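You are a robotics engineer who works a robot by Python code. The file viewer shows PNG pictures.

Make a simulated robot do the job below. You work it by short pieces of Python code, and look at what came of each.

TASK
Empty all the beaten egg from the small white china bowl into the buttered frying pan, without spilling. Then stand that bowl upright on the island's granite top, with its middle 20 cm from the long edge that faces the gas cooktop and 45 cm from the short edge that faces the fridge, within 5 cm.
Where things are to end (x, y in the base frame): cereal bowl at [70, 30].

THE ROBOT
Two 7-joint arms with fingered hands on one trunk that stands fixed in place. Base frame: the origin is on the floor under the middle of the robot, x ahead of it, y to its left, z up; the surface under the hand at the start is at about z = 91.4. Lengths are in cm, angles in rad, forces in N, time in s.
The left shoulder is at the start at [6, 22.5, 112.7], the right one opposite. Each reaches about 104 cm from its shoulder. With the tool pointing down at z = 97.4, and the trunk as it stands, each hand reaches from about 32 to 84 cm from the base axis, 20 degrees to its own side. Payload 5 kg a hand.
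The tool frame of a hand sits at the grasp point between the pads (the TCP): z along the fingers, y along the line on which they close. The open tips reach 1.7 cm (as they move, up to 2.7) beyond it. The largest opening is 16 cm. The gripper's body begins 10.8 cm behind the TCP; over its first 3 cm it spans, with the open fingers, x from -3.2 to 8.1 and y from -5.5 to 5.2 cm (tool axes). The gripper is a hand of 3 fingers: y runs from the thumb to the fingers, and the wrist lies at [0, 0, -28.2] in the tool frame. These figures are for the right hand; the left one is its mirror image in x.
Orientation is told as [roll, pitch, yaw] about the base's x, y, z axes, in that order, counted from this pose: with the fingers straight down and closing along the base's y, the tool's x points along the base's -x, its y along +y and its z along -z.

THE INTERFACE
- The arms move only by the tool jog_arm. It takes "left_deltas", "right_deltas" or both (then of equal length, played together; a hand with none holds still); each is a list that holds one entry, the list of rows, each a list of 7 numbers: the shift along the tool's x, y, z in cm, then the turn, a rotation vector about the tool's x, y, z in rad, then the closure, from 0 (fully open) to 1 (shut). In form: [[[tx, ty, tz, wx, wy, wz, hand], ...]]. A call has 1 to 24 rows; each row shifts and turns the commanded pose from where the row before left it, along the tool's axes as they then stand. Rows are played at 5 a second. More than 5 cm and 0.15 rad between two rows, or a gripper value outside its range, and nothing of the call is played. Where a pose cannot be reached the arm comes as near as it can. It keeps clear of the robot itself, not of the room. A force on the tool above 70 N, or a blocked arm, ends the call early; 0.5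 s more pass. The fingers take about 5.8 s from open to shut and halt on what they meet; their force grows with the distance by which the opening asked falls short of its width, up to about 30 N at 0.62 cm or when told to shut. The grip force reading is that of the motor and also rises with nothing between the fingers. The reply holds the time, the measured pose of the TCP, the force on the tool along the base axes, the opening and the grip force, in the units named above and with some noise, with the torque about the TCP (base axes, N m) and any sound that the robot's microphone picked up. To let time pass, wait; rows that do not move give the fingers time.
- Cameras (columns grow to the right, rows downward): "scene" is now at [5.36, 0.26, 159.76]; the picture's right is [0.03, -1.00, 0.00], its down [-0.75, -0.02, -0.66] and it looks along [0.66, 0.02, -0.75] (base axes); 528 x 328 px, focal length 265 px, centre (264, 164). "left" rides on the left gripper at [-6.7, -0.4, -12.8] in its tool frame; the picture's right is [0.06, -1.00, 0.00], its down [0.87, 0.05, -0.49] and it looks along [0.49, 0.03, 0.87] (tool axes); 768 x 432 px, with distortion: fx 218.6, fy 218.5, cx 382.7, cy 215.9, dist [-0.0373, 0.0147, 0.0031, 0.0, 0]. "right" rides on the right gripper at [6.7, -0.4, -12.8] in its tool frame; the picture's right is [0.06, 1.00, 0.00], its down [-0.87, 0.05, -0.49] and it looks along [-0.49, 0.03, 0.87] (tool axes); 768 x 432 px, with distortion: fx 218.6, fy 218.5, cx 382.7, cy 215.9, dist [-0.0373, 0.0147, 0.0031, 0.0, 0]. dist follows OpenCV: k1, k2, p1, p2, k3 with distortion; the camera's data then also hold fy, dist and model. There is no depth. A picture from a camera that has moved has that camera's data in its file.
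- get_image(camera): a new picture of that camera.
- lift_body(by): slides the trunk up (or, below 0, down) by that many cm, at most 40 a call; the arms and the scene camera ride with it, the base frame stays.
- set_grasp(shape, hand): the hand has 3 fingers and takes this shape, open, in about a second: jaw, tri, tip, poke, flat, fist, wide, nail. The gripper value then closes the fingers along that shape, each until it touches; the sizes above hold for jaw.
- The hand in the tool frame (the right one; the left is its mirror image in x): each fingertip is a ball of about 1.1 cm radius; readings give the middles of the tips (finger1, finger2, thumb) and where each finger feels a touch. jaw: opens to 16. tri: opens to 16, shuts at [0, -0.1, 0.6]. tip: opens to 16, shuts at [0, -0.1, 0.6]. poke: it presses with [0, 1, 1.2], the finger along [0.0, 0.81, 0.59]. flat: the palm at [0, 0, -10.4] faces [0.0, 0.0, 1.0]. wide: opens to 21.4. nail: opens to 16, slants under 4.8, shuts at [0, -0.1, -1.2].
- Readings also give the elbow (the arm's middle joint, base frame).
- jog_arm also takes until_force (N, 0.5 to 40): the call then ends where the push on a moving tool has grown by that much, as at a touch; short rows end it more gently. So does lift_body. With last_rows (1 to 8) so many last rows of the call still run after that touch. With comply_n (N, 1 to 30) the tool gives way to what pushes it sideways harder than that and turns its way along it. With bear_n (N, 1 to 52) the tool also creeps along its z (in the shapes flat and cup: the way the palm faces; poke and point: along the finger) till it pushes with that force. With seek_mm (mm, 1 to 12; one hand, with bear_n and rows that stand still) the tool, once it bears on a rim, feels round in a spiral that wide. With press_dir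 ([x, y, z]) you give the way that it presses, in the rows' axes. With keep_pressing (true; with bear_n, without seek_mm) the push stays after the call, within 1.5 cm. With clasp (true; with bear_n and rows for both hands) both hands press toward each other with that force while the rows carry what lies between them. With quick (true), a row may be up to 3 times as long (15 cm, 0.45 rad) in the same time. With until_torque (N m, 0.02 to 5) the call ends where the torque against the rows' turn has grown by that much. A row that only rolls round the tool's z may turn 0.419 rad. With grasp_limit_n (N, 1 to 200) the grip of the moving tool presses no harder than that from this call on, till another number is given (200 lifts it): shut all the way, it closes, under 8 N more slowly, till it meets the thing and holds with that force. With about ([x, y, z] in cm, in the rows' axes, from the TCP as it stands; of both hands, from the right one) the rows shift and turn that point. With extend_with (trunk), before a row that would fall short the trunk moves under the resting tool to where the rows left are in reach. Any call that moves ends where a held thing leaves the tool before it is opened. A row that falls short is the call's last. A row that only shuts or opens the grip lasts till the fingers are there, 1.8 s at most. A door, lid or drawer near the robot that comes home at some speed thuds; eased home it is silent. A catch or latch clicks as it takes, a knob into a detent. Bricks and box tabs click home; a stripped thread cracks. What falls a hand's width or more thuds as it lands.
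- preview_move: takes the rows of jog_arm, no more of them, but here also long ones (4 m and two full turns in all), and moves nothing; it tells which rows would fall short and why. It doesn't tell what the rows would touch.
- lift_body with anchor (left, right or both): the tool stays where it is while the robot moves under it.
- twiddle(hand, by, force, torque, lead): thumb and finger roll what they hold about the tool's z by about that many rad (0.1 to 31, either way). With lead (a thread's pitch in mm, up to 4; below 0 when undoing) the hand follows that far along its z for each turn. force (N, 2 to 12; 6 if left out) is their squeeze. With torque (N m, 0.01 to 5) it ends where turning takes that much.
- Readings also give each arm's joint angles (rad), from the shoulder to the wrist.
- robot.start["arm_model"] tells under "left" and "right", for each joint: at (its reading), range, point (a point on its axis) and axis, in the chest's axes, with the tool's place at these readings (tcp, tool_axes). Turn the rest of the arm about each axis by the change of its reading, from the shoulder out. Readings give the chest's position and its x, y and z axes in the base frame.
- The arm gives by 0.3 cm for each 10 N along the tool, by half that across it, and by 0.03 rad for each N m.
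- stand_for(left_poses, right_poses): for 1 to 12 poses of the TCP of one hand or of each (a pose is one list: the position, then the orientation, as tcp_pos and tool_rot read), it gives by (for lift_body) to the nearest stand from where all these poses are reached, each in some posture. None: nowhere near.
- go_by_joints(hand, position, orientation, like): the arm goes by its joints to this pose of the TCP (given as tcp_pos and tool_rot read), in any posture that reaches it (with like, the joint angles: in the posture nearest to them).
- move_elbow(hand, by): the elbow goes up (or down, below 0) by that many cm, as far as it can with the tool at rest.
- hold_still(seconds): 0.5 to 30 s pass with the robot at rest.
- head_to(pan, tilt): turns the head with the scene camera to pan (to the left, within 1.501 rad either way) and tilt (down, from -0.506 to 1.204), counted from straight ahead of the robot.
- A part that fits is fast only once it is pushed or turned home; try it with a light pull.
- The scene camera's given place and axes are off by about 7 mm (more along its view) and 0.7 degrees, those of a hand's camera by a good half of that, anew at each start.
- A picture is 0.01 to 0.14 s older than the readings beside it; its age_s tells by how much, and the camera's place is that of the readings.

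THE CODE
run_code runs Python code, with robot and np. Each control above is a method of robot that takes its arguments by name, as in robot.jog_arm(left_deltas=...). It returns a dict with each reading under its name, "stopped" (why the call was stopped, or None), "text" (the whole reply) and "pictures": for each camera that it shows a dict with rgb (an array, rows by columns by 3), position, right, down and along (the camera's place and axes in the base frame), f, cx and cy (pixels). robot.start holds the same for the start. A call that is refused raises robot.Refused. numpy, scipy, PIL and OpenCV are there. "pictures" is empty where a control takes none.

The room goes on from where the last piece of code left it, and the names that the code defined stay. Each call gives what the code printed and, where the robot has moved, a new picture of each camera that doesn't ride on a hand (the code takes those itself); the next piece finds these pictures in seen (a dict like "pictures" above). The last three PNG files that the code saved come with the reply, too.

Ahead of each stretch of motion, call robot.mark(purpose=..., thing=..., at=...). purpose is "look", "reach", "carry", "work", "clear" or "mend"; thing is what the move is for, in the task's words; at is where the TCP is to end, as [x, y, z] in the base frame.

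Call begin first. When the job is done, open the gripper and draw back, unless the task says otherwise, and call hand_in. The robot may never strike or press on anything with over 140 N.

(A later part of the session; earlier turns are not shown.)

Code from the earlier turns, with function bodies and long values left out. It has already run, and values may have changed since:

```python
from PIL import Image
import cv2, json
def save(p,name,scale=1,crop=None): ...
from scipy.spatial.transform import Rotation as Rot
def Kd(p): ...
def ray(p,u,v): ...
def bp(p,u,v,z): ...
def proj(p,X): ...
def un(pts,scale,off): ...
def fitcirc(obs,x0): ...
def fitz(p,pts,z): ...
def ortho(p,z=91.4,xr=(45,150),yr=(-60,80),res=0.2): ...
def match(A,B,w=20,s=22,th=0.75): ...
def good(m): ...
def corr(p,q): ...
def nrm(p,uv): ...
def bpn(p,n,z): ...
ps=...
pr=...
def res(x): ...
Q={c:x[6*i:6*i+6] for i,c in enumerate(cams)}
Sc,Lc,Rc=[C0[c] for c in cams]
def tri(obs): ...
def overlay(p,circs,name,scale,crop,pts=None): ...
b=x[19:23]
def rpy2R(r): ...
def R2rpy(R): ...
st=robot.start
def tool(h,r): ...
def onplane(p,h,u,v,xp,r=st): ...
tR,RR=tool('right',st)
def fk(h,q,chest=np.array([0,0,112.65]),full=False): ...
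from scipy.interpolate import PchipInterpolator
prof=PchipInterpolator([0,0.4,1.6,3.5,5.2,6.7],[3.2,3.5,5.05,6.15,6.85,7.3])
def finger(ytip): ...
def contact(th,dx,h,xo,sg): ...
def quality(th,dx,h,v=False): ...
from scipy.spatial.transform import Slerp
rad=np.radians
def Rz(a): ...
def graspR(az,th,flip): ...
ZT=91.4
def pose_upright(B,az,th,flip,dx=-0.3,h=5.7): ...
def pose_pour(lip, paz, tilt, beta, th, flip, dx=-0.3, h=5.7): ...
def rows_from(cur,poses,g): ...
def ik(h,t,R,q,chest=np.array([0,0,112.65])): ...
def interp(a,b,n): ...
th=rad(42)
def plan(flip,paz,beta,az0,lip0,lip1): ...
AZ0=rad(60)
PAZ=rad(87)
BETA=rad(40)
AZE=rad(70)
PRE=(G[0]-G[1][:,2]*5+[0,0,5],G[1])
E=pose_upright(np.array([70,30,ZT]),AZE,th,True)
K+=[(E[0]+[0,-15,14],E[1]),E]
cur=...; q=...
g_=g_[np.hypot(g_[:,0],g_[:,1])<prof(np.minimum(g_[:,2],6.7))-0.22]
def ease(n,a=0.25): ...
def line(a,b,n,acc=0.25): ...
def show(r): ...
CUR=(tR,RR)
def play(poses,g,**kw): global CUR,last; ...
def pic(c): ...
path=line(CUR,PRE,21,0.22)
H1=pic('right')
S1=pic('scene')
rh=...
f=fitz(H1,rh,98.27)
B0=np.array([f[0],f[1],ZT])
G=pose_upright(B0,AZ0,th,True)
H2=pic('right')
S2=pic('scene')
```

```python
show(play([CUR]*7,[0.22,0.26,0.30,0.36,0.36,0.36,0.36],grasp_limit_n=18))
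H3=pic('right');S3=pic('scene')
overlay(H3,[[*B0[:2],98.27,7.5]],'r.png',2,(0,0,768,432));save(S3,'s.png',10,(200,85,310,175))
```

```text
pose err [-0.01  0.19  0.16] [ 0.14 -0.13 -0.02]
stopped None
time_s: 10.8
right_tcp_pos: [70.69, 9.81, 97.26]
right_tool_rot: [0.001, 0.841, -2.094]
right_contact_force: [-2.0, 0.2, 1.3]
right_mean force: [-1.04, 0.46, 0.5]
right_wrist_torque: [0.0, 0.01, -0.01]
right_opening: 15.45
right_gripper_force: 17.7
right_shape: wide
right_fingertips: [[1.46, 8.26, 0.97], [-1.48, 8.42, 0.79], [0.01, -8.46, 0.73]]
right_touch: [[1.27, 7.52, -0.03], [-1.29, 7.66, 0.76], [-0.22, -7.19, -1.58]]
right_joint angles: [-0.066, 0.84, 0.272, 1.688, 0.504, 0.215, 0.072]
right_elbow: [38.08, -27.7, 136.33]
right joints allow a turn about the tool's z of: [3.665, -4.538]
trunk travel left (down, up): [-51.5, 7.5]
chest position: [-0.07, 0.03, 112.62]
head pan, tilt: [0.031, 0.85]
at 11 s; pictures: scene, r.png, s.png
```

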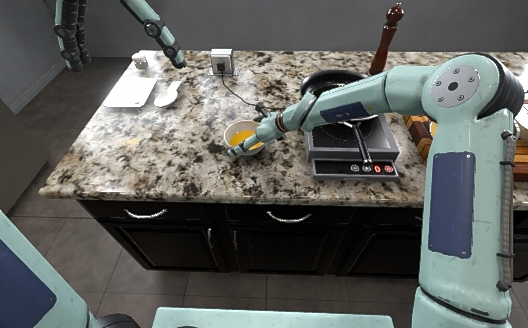

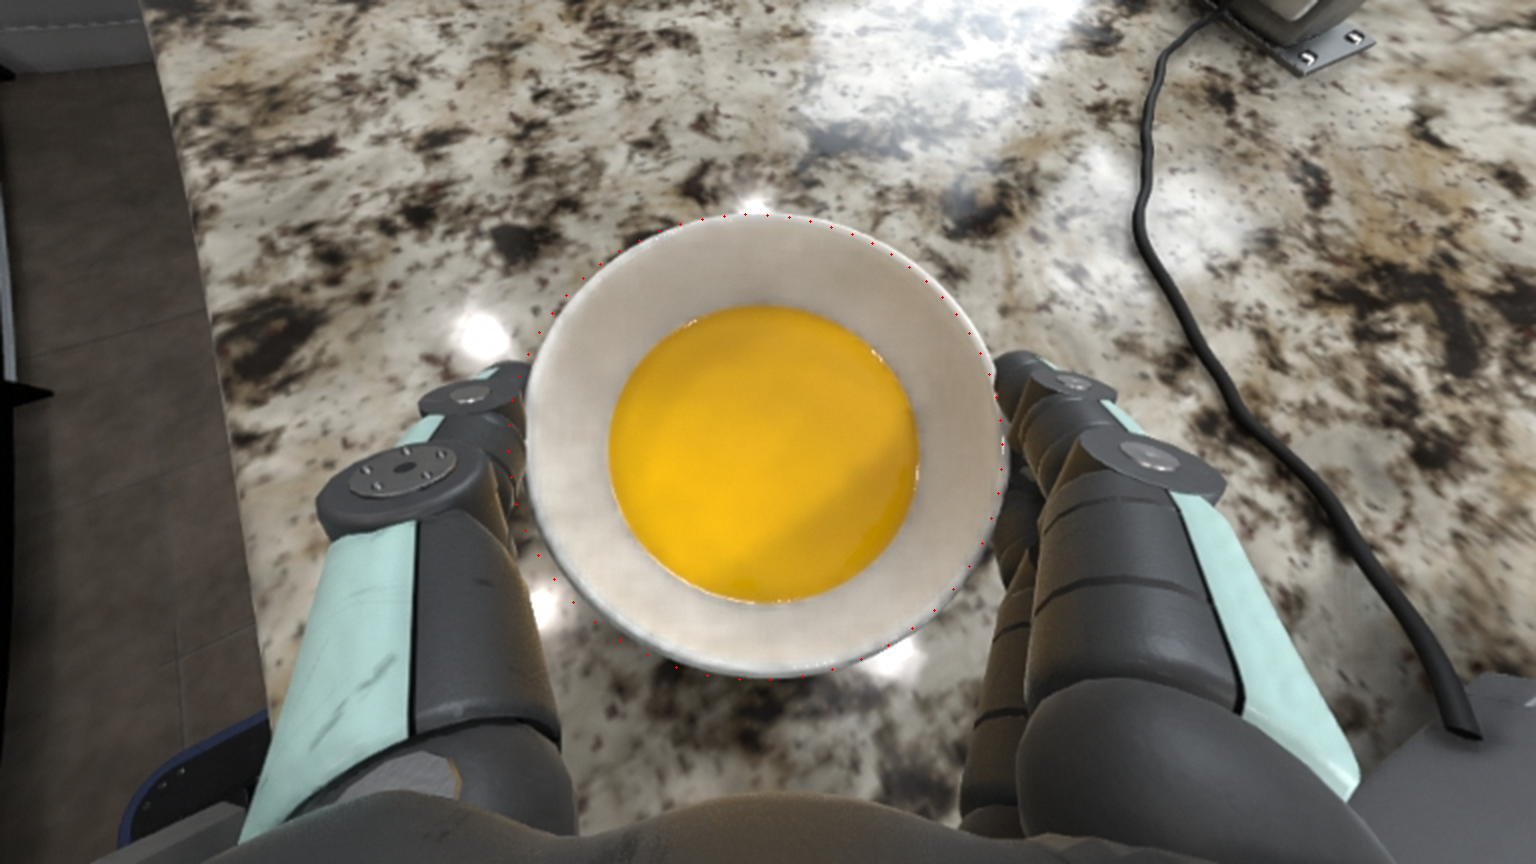

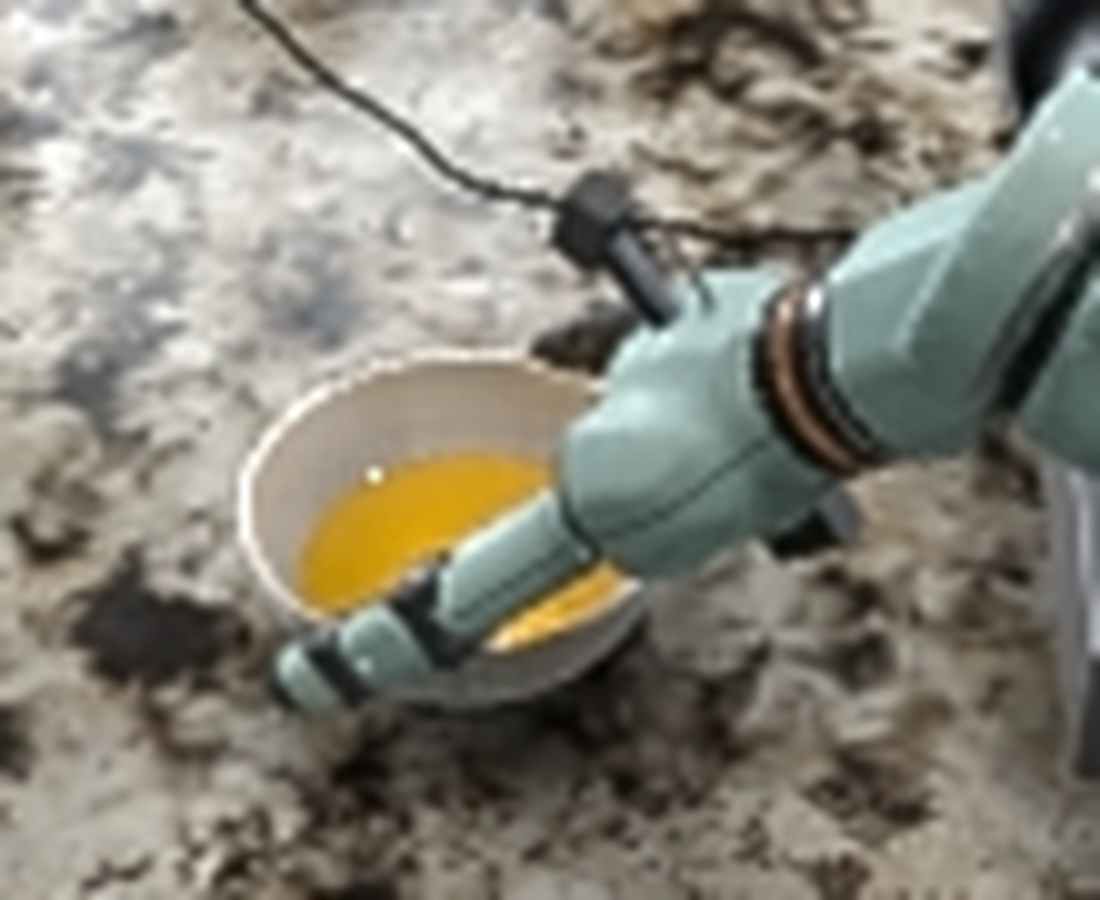

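```python
GC=0.36
POUR0=pose_pour([84.5,-27,114],PAZ,0,BETA,th,True)
robot.mark(purpose='carry',thing='small white china bowl',at=list(map(float,POUR0[0])))
show(play(line(CUR,(CUR[0]+[0,0,2.5],CUR[1]),6,0.5),GC))
H4=pic('right');S4=pic('scene')
overlay(H4,[[*B0[:2],98.27+2.5,7.5]],'r.png',2,(0,0,768,432));save(S4,'s.png',10,(200,85,310,175))
```

```text
pose err [0.09 0.05 0.02] [ 0.13 -0.03 -0.05]
stopped None
time_s: 12.2
right_tcp_pos: [70.79, 9.67, 99.62]
right_tool_rot: [-0.001, 0.84, -2.096]
right_contact_force: [-0.8, -0.4, -6.0]
right_wrist_torque: [-0.02, 0.01, 0.01]
right_opening: 15.44
right_gripper_force: 18.2
right_shape: wide
right_fingertips: [[1.46, 8.26, 0.97], [-1.48, 8.42, 0.79], [0.05, -8.3, 0.72]]
right_touch: [[1.26, 7.53, 0.08], [-1.26, 7.6, 0.91], [-0.16, -7.07, -1.55]]
right_joint angles: [-0.11, 0.796, 0.23, 1.679, 0.49, 0.267, 0.099]
right_elbow: [37.23, -27.19, 138.02]
right joints allow a turn about the tool's z of: [3.665, -4.538]
trunk travel left (down, up): [-51.5, 7.5]
chest position: [-0.01, 0.04, 112.61]
head pan, tilt: [0.031, 0.85]
at 12 s; pictures: scene, r.png, s.png
```

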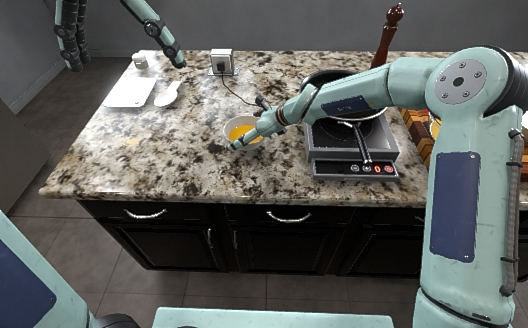

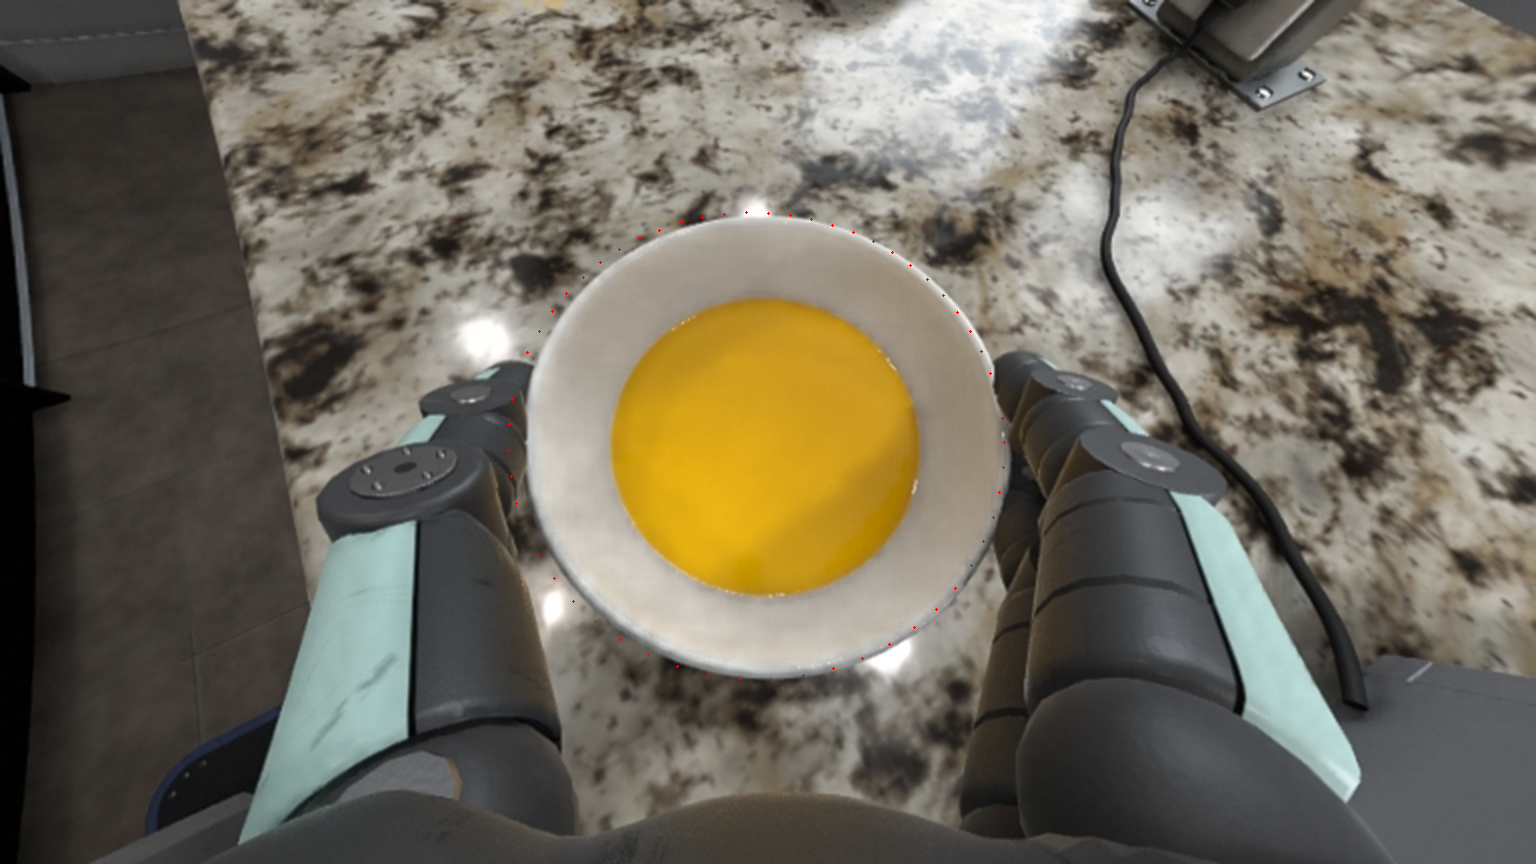

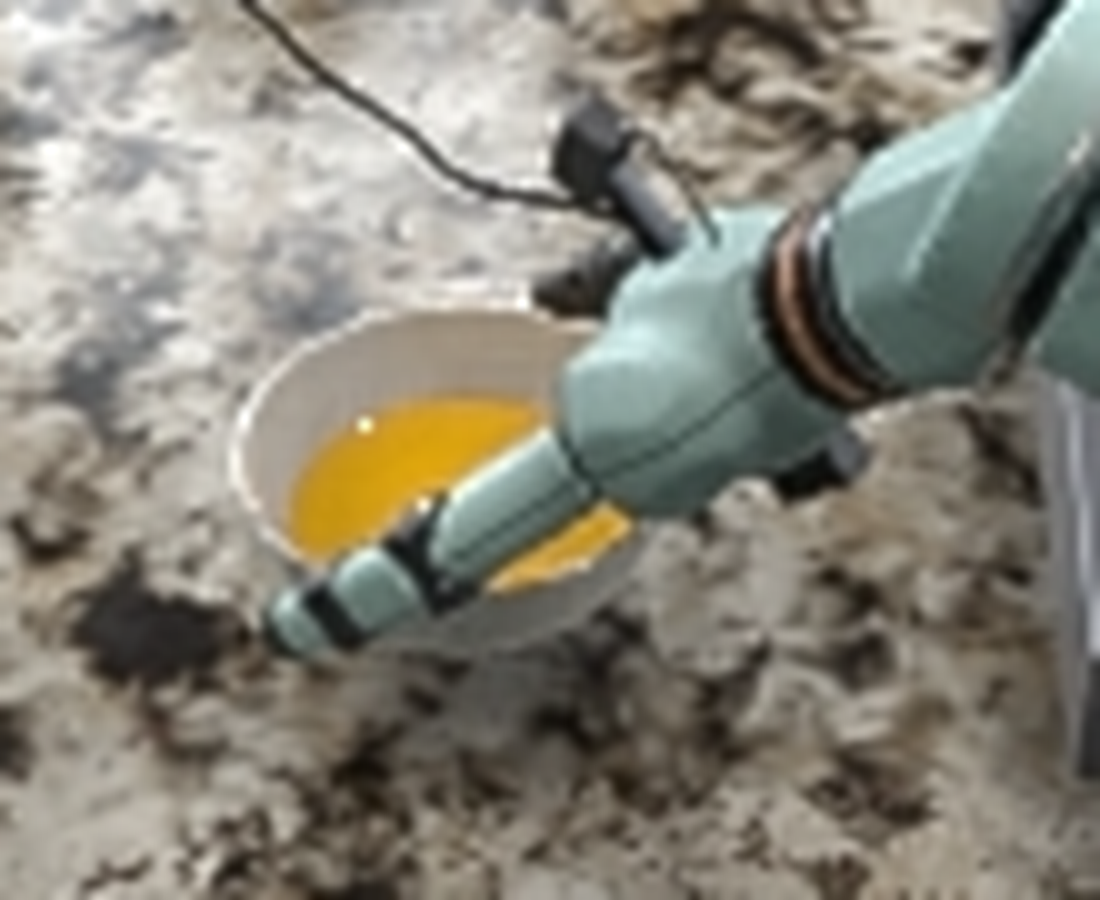

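```python
import time
time.sleep(1.0)
H5=pic('right')
def eggmask(p):
    hsv=cv2.cvtColor(np.asarray(p['rgb']).astype(np.uint8),cv2.COLOR_RGB2HSV);m=((hsv[...,1]>170)&(hsv[...,2]>130)&(hsv[...,0]>15)&(hsv[...,0]<32));m[:,:250]=0;m[:,520:]=0;m[:95]=0
    ys,xs=np.nonzero(m);return len(xs),xs.mean(),ys.mean()
for h in (H2,H3,H4,H5): print(eggmask(h))
def stack(ps,name,crop=(220,80,550,360),sc=1.6):
    ims=[np.array(Image.fromarray(np.asarray(p['rgb']).astype(np.uint8)).crop(crop).resize((int((crop[2]-crop[0])*sc),int((crop[3]-crop[1])*sc)),Image.LANCZOS)) for p in ps]
    Image.fromarray(np.hstack(ims)).save(name)
stack([H3,H4,H5],'r.png')
def bez(P,ss):
    P=np.array(P,float);u=np.linspace(0,1,400)[:,None];n=len(P)-1
    from math import comb
    C=sum(comb(n,i)*u**i*(1-u)**(n-i)*P[i] for i in range(n+1));l=np.r_[0,np.cumsum(np.linalg.norm(np.diff(C,axis=0),axis=1))]
    return np.stack([np.interp(ss*l[-1],l,C[:,k]) for k in range(3)],1)
POUR0=pose_pour([84.5,-27,114.3],PAZ,0,BETA,th,True)
ss=ease(24,0.3)
pts=bez([CUR[0],CUR[0]+[0,0,18],[77,-5,115.5],POUR0[0]],ss)
sl=Slerp([0,1],Rot.from_matrix([CUR[1],POUR0[1]]))
carry=[(p,sl(s).as_matrix()) for p,s in zip(pts,ss)]
for p in pts: print(p,'foot z',round(p[2]-5.7,1),'dist to pan mid',round(np.hypot(p[0]-87,p[1]+24.2),1))
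print(robot.preview_move(right_deltas=[rows_from(CUR,carry,GC)])['text'])
```

```text
(18014, np.float64(377.32996558232486), np.float64(226.88836460530698))
(17801, np.float64(381.41649345542385), np.float64(226.60996573226222))
(17684, np.float64(382.3524655055417), np.float64(223.18830581316445))
(17681, np.float64(382.3287144392286), np.float64(223.18641479554324))
[70.7   9.62 99.65] foot z 94.0 dist to pan mid 37.5
[ 70.7    9.62 100.01] foot z 94.3 dist to pan mid 37.5
[ 70.71   9.6  100.9 ] foot z 95.2 dist to pan mid 37.5
[ 70.76   9.48 102.48] foot z 96.8 dist to pan mid 37.4
[ 70.91   9.12 104.72] foot z 99.0 dist to pan mid 37.0
[ 71.26   8.23 107.4 ] foot z 101.7 dist to pan mid 36.1
[ 71.92   6.54 110.03] foot z 104.3 dist to pan mid 34.2
[ 72.81   4.11 112.04] foot z 106.3 dist to pan mid 31.7
[ 73.82   1.25 113.32] foot z 107.6 dist to pan mid 28.7
[ 74.84  -1.79 114.08] foot z 108.4 dist to pan mid 25.5
[ 75.84  -4.9  114.48] foot z 108.8 dist to pan mid 22.3
[ 76.82  -8.04 114.65] foot z 108.9 dist to pan mid 19.1
[ 77.76 -11.2  114.67] foot z 109.0 dist to pan mid 16.0
[ 78.68 -14.36 114.58] foot z 108.9 dist to pan mid 12.9
[ 79.56 -17.53 114.43] foot z 108.7 dist to pan mid 10.0
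[ 80.42 -20.7  114.23] foot z 108.5 dist to pan mid 7.5
[ 81.25 -23.88 114.  ] foot z 108.3 dist to pan mid 5.8
[ 82.04 -26.98 113.75] foot z 108.1 dist to pan mid 5.7
[ 82.72 -29.74 113.53] foot z 107.8 dist to pan mid 7.0
[ 83.25 -31.93 113.35] foot z 107.7 dist to pan mid 8.6
[ 83.61 -33.46 113.23] foot z 107.5 dist to pan mid 9.9
[ 83.81 -34.32 113.16] foot z 107.5 dist to pan mid 10.6
[ 83.89 -34.66 113.13] foot z 107.4 dist to pan mid 10.9
[ 83.9  -34.71 113.13] foot z 107.4 dist to pan mid 11.0
every row is in reach
right fingertips at the last pose, as now bent (base frame): [[91.1, -39.1, 113.7], [89.8, -40.7, 111.6], [78.2, -28.7, 112.7]]
at 12 s; pictures: scene, r.png
```

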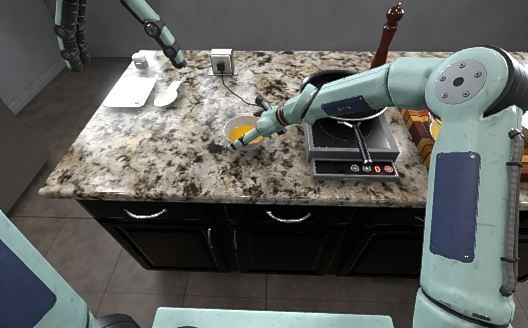

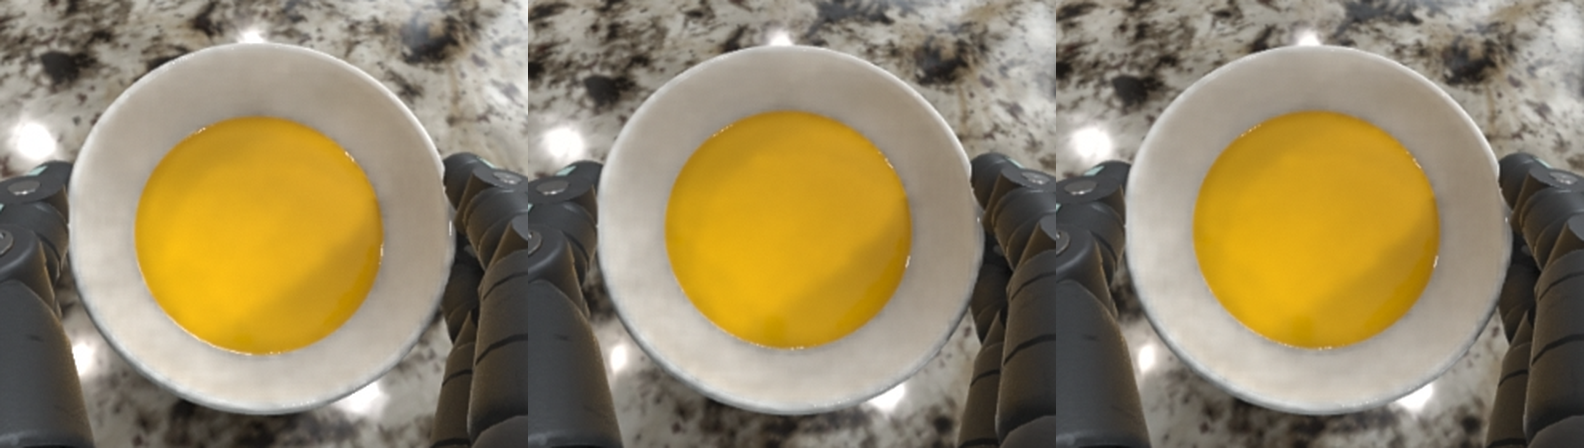

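```python
r=play([CUR]*2,GC,grasp_limit_n=26);show(r)
H6=pic('right');e=eggmask(H6);print(e)
if abs(e[1]-382.3)<4 and abs(e[2]-223.2)<4 and r['right_gripper_force']>15 and not r['stopped']:
    show(play(carry,GC))
    H7=pic('right');S7=pic('scene');print(eggmask(H7))
    overlay(H7,[[87.3,-24.2,104.4,15.8],[86.3,-24.15,100.2,12]],'r.png',2,(0,0,768,432));save(S7,'s.png',6,(270,20,450,190))
```

```text
pose err [0.11 0.07 0.02] [ 0.13 -0.03 -0.05]
stopped None
time_s: 12.9
right_tcp_pos: [70.81, 9.69, 99.62]
right_tool_rot: [-0.001, 0.84, -2.096]
right_contact_force: [-0.1, 0.0, -4.6]
right_mean force: [-0.02, -0.04, -4.99]
right_wrist_torque: [0.01, 0.01, 0.05]
right_opening: 15.1
right_gripper_force: 25.8
right_shape: wide
right_fingertips: [[1.49, 8.33, 0.86], [-1.48, 8.42, 0.79], [0.11, -8.06, 0.68]]
right_touch: [[1.39, 7.51, 0.12], [-1.27, 7.59, 0.81], [-0.1, -7.14, -1.62]]
right_joint angles: [-0.11, 0.798, 0.23, 1.679, 0.49, 0.269, 0.099]
right_elbow: [37.23, -27.19, 138.02]
right joints allow a turn about the tool's z of: [3.665, -4.538]
trunk travel left (down, up): [-51.5, 7.5]
chest position: [-0.02, 0.03, 112.62]
head pan, tilt: [0.031, 0.85]
(17832, np.float64(381.5376289816061), np.float64(227.78218932256618))
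at 13 s; pictures: scene
```

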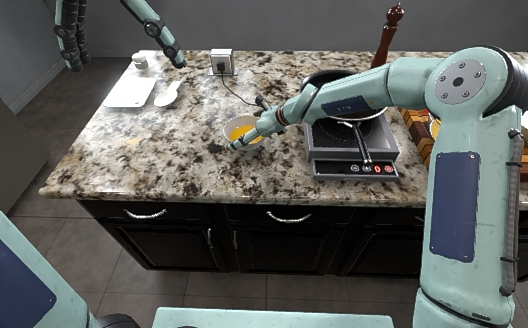

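```python
H7=pic('right');print(eggmask(H7));time.sleep(0.5);r=robot.get_image(camera='right');H8=corr(r['pictures']['right'],Q['right']);print(eggmask(H8));print(r['text'])
stack([H3,H6,H8],'r.png')
```

```text
(17836, np.float64(381.54361964566044), np.float64(227.7799955146894))
(17839, np.float64(381.5426873703683), np.float64(227.76058075004204))
taken
at 13 s; pictures: r.png
```

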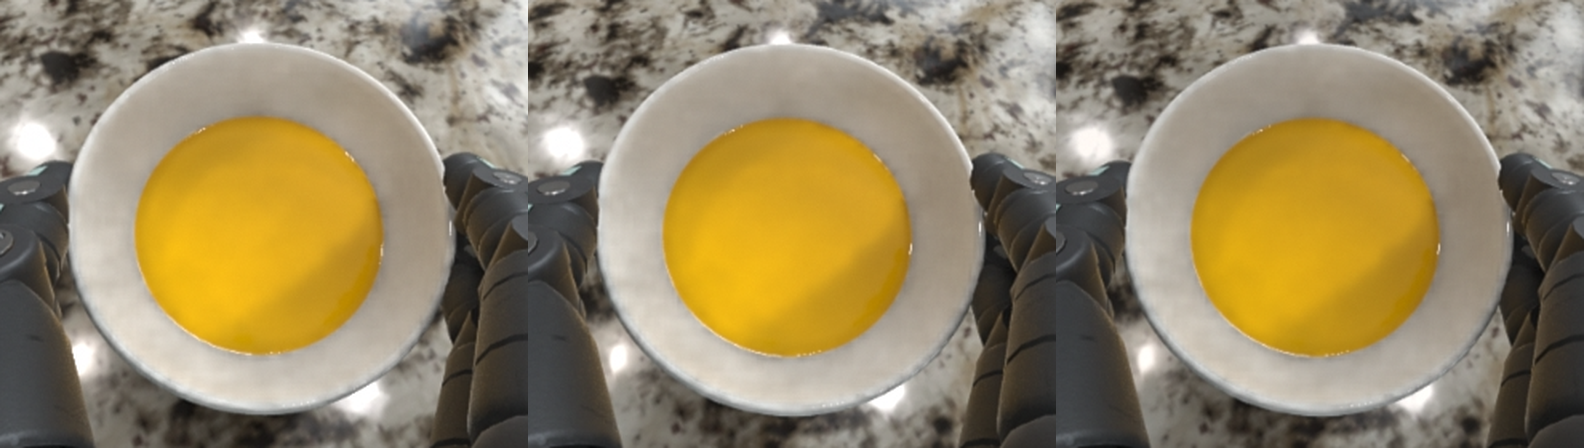

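```python
show(play(carry,GC))
H9=pic('right');S9=pic('scene');print(eggmask(H9))
overlay(H9,[[87.3,-24.2,104.4,15.8],[86.3,-24.15,100.2,12]],'r.png',2,(0,0,768,432));save(S9,'s.png',6,(270,20,450,190))
```

```text
pose err [-0.06  0.14  0.13] [ 0.05 -0.31  0.09]
stopped None
time_s: 18.6
right_tcp_pos: [83.84, -34.57, 113.26]
right_tool_rot: [0.005, 0.842, -2.316]
right_contact_force: [0.7, -0.6, -4.8]
right_wrist_torque: [0.01, -0.03, 0.02]
right_opening: 15.04
right_gripper_force: 26.3
right_shape: wide
right_fingertips: [[1.49, 8.33, 0.86], [-1.48, 8.42, 0.79], [0.11, -8.06, 0.68]]
right_touch: [[1.51, 7.55, 0.13], [-1.31, 7.66, 0.83], [-0.02, -7.17, -1.58]]
right_joint angles: [0.274, 0.773, -0.045, 0.862, 0.164, 1.299, -0.161]
right_elbow: [35.64, -39.43, 134.32]
right joints allow a turn about the tool's z of: [3.491, -3.142]
trunk travel left (down, up): [-51.5, 7.5]
chest position: [-0.02, 0.0, 112.62]
head pan, tilt: [0.031, 0.85]
(16953, np.float64(381.00678346015457), np.float64(225.74081283548634))
at 19 s; pictures: scene, r.png, s.png
```

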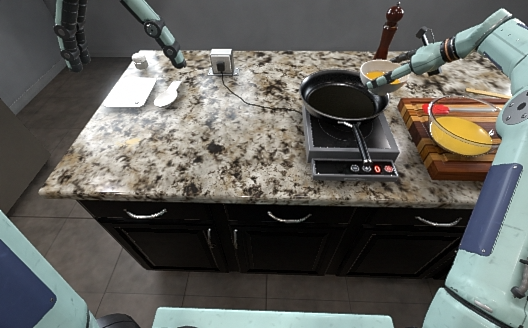

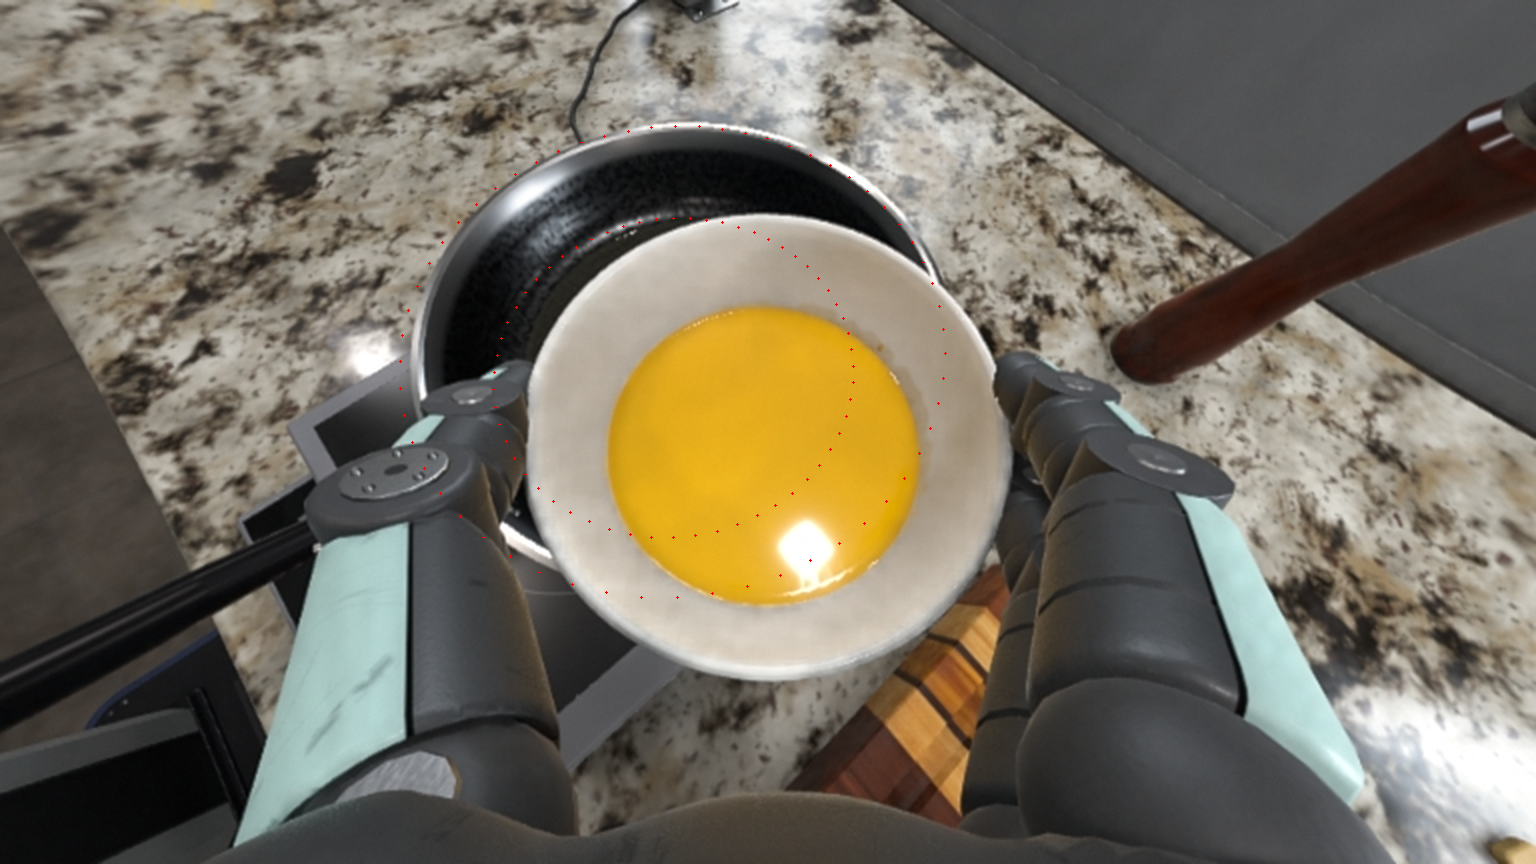

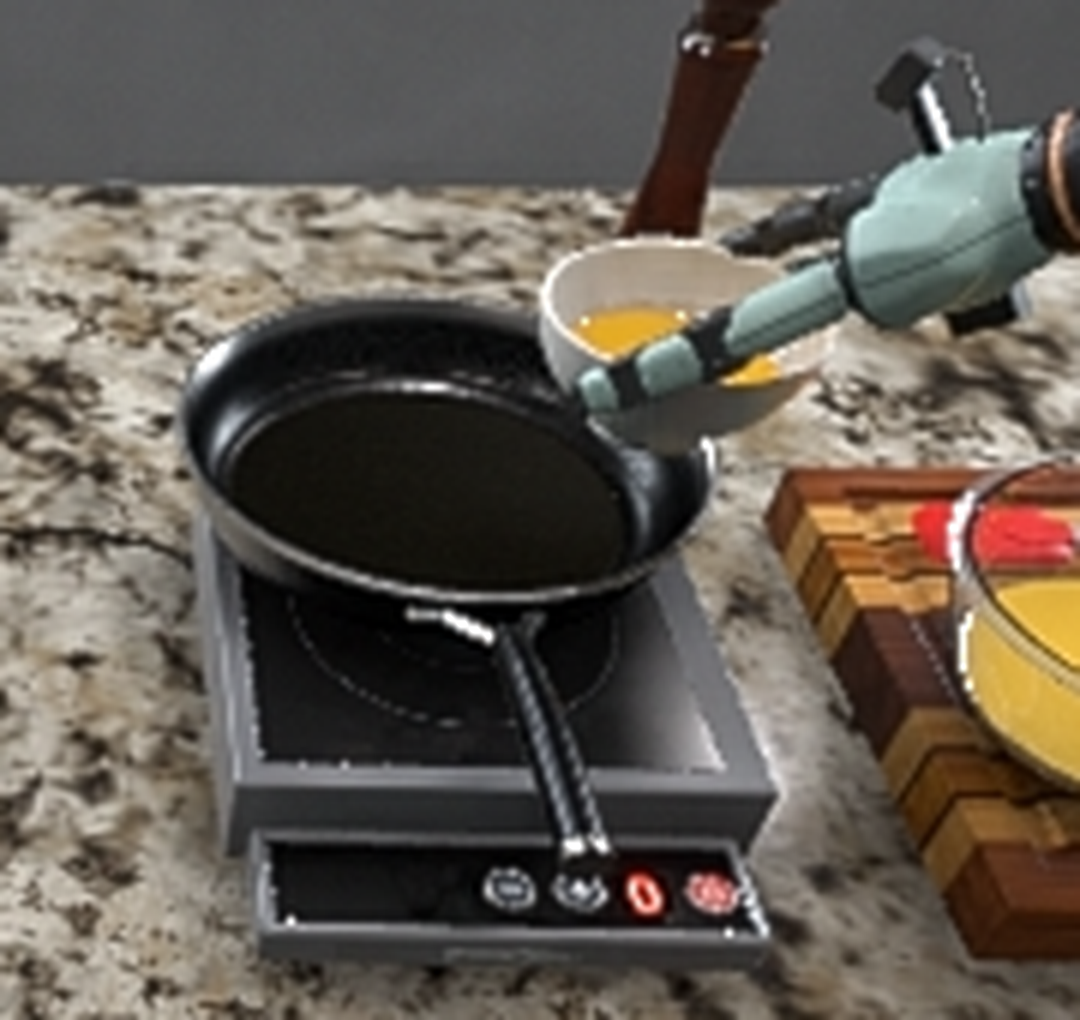

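```python
ph=un([(412,350),(425,290),(470,220),(530,170),(600,137),(690,122),(780,135),(860,175),(920,240),(505,535),(545,565)],2,(0,0))
PAN,sd=fitcirc([(Sc,ps),(Rc,pr),(H9,ph)],[87,-24,104,15.8]);print(PAN,sd)
lipz=PchipInterpolator([0,28,55,90,120],[114.3,109.3,106.8,106.3,106.8])
lipy=PchipInterpolator([0,28,60,120],[-27,-25.3,-25,-24.5]);lipx=PchipInterpolator([0,28,60,120],[84.5,85.8,86,85.5])
def pp(tl): return pose_pour([float(lipx(tl)),float(lipy(tl)),float(lipz(tl))],PAZ,rad(tl),BETA,th,True)
# bowl and finger points in the tool frame
a=np.linspace(0,2*np.pi,48);bw=np.array([[(prof(z)+.2)*np.cos(t),(prof(z)+.2)*np.sin(t),z] for z in np.linspace(0,6.7,12) for t in a])
t0,Rg=pose_upright(np.zeros(3),0,th,True);BW=(bw-t0)@Rg
f_,_=finger(8.3);FG=np.vstack([np.c_[np.full(len(f_),xo),sg*f_[:,0],f_[:,1]] for xo,sg in ((0,-1),(1.5,1),(-1.5,1))])
BODY=np.array([[x_,y_,z_] for x_ in (-5,8.5) for y_ in (-5.5,5.5) for z_ in (-10.8,-16)])
panprof=np.vstack([np.linspace([0,100.2],[12,100.2],30),np.linspace([12,100.2],[15.2,104.5],20),[[15.9,104.5]]])
def clr(W): return np.hypot(np.hypot(W[:,0]-PAN[0],W[:,1]-PAN[1])[:,None]-panprof[:,0],W[:,2:3]-panprof[:,1]).min()
for tl in (0,10,20,28,40,55,70,90,105,120):
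    t,R=pp(tl);print(tl,t,round(clr(BW@R.T+t),1),round(clr(FG@R.T+t)-1.3,1),(FG@R.T+t)[:,2].min().round(1),(BODY@R.T+t)[:,2].min().round(1))
print(robot.preview_move(right_deltas=[rows_from(CUR,[pp(t) for t in range(5,121,5)],GC)])['text'])
```

```text
[ 87.91 -24.31 104.18  15.96] 0.23801114942486395
0 [ 83.9  -34.71 113.13] 3.1 5.6 111.4 116.6
10 [ 84.52 -33.99 112.39] 2.9 5.9 110.8 116.7
20 [ 85.01 -33.21 111.97] 3.2 6.5 109.4 117.0
28 [ 85.22 -32.65 111.9 ] 3.5 6.2 108.6 117.4
40 [ 85.37 -31.81 111.95] 4.1 5.8 107.7 118.0
55 [ 85.52 -30.41 112.46] 5.3 5.6 107.3 118.7
70 [ 85.6  -28.64 113.34] 6.1 5.9 107.6 116.3
90 [ 85.63 -25.9  114.03] 6.1 6.3 108.2 112.3
105 [ 85.58 -23.74 114.2 ] 6.3 6.6 108.7 109.0
120 [ 85.46 -21.64 114.08] 6.7 6.3 109.3 105.8
every row is in reach
right fingertips at the last pose, as now bent (base frame): [[93.0, -19.5, 117.4], [91.7, -20.5, 119.9], [79.5, -24.5, 109.5]]
at 19 s; pictures: scene
```

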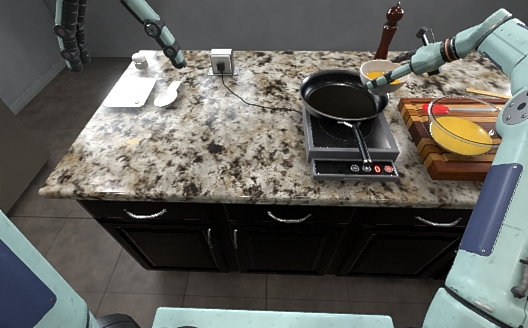

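```python
robot.mark(purpose='work',thing='beaten egg from the small white china bowl into the frying pan',at=list(map(float,pp(108)[0])))
show(play([pp(25*s) for s in ease(11,0.4)],GC))
H=pic('right');S_=pic('scene')
def lip(tl): return np.array([[float(lipx(tl)),float(lipy(tl)),z] for z in np.linspace(100,float(lipz(tl)),10)])
overlay(H,[PAN,lip(25)],'r.png',2,(0,0,768,432));save(S_,'s.png',6,(270,20,450,190))
```

```text
pose err [0.04 0.13 0.04] [-0.17 -0.11 -0.22]
stopped None
time_s: 21.5
right_tcp_pos: [85.21, -32.72, 111.93]
right_tool_rot: [0.314, 0.473, -2.13]
right_contact_force: [0.7, -0.4, -4.6]
right_wrist_torque: [0.04, 0.02, 0.01]
right_opening: 15.01
right_gripper_force: 26.0
right_shape: wide
right_fingertips: [[1.49, 8.33, 0.86], [-1.53, 8.3, 0.8], [0.11, -8.06, 0.68]]
right_touch: [[1.33, 7.44, 0.05], [-1.3, 7.59, 0.85], [-0.14, -7.11, -1.63]]
right_joint angles: [-0.007, 0.759, -0.26, 0.92, -0.122, 1.121, 0.037]
right_elbow: [36.26, -32.27, 137.33]
right joints allow a turn about the tool's z of: [3.316, -3.316]
trunk travel left (down, up): [-51.5, 7.5]
chest position: [-0.01, 0.01, 112.61]
head pan, tilt: [0.031, 0.85]
at 22 s; pictures: scene, r.png, s.png
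```

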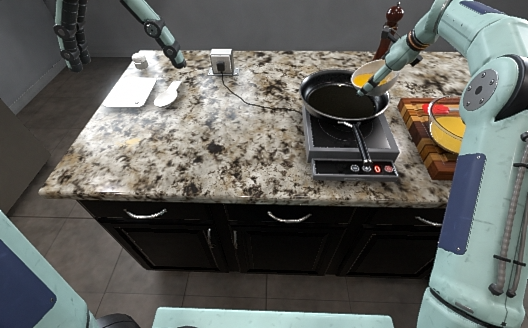

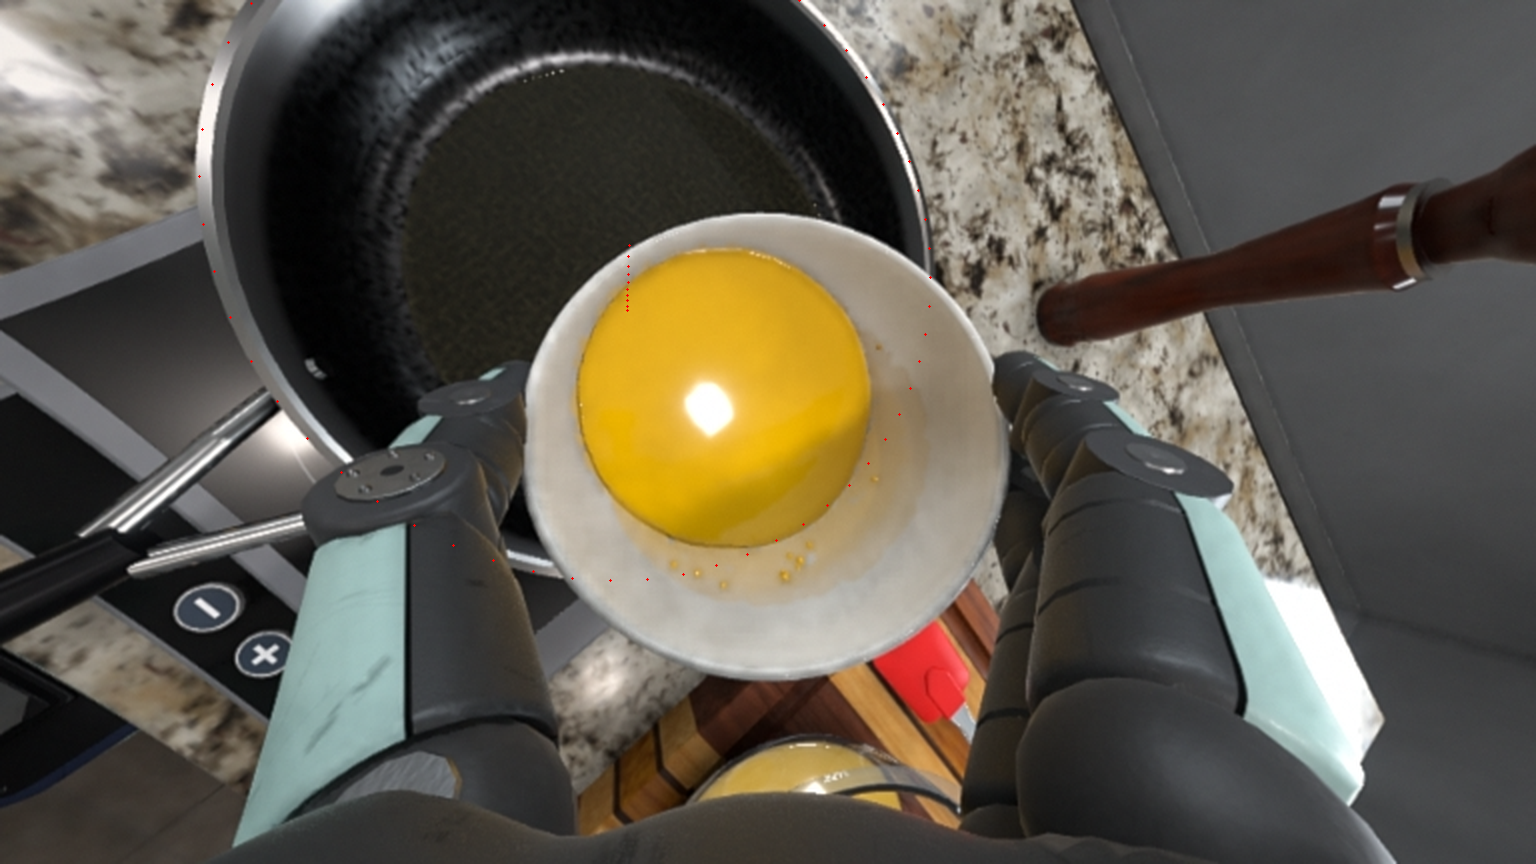

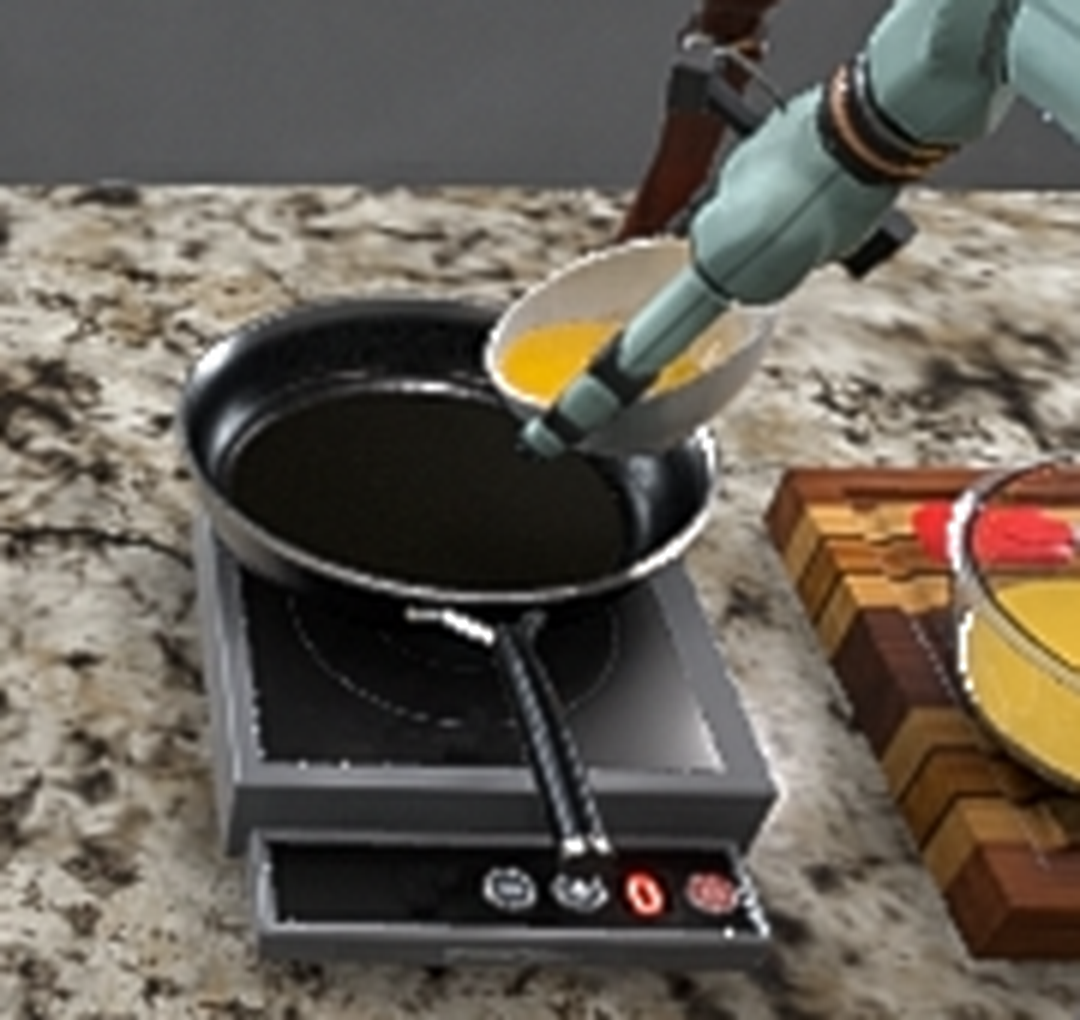

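```python
show(play([pp(25+43*s) for s in ease(24,0.12)],GC))
H=pic('right');S_=pic('scene')
save(H,'r.png',2);save(S_,'s.png',6,(270,20,450,190))
```

```text
pose err [-0.04  0.08  0.23] [ 0.19 -0.15  0.14]
stopped None
time_s: 27.6
right_tcp_pos: [85.55, -28.81, 113.47]
right_tool_rot: [0.654, -0.194, -2.075]
right_contact_force: [0.5, 0.9, -3.8]
right_wrist_torque: [0.09, 0.01, 0.02]
right_opening: 15.01
right_gripper_force: 26.3
right_shape: wide
right_fingertips: [[1.53, 8.17, 0.76], [-1.53, 8.3, 0.8], [0.11, -8.06, 0.68]]
right_touch: [[1.34, 7.5, 0.04], [-1.3, 7.5, 0.8], [-0.12, -7.11, -1.58]]
right_joint angles: [-0.489, 0.929, -0.702, 0.96, -0.651, 1.093, 0.356]
right_elbow: [37.63, -16.99, 138.12]
right joints allow a turn about the tool's z of: [3.491, -3.491]
trunk travel left (down, up): [-51.5, 7.5]
chest position: [-0.02, 0.01, 112.62]
head pan, tilt: [0.031, 0.85]
at 28 s; pictures: scene, r.png, s.png
```

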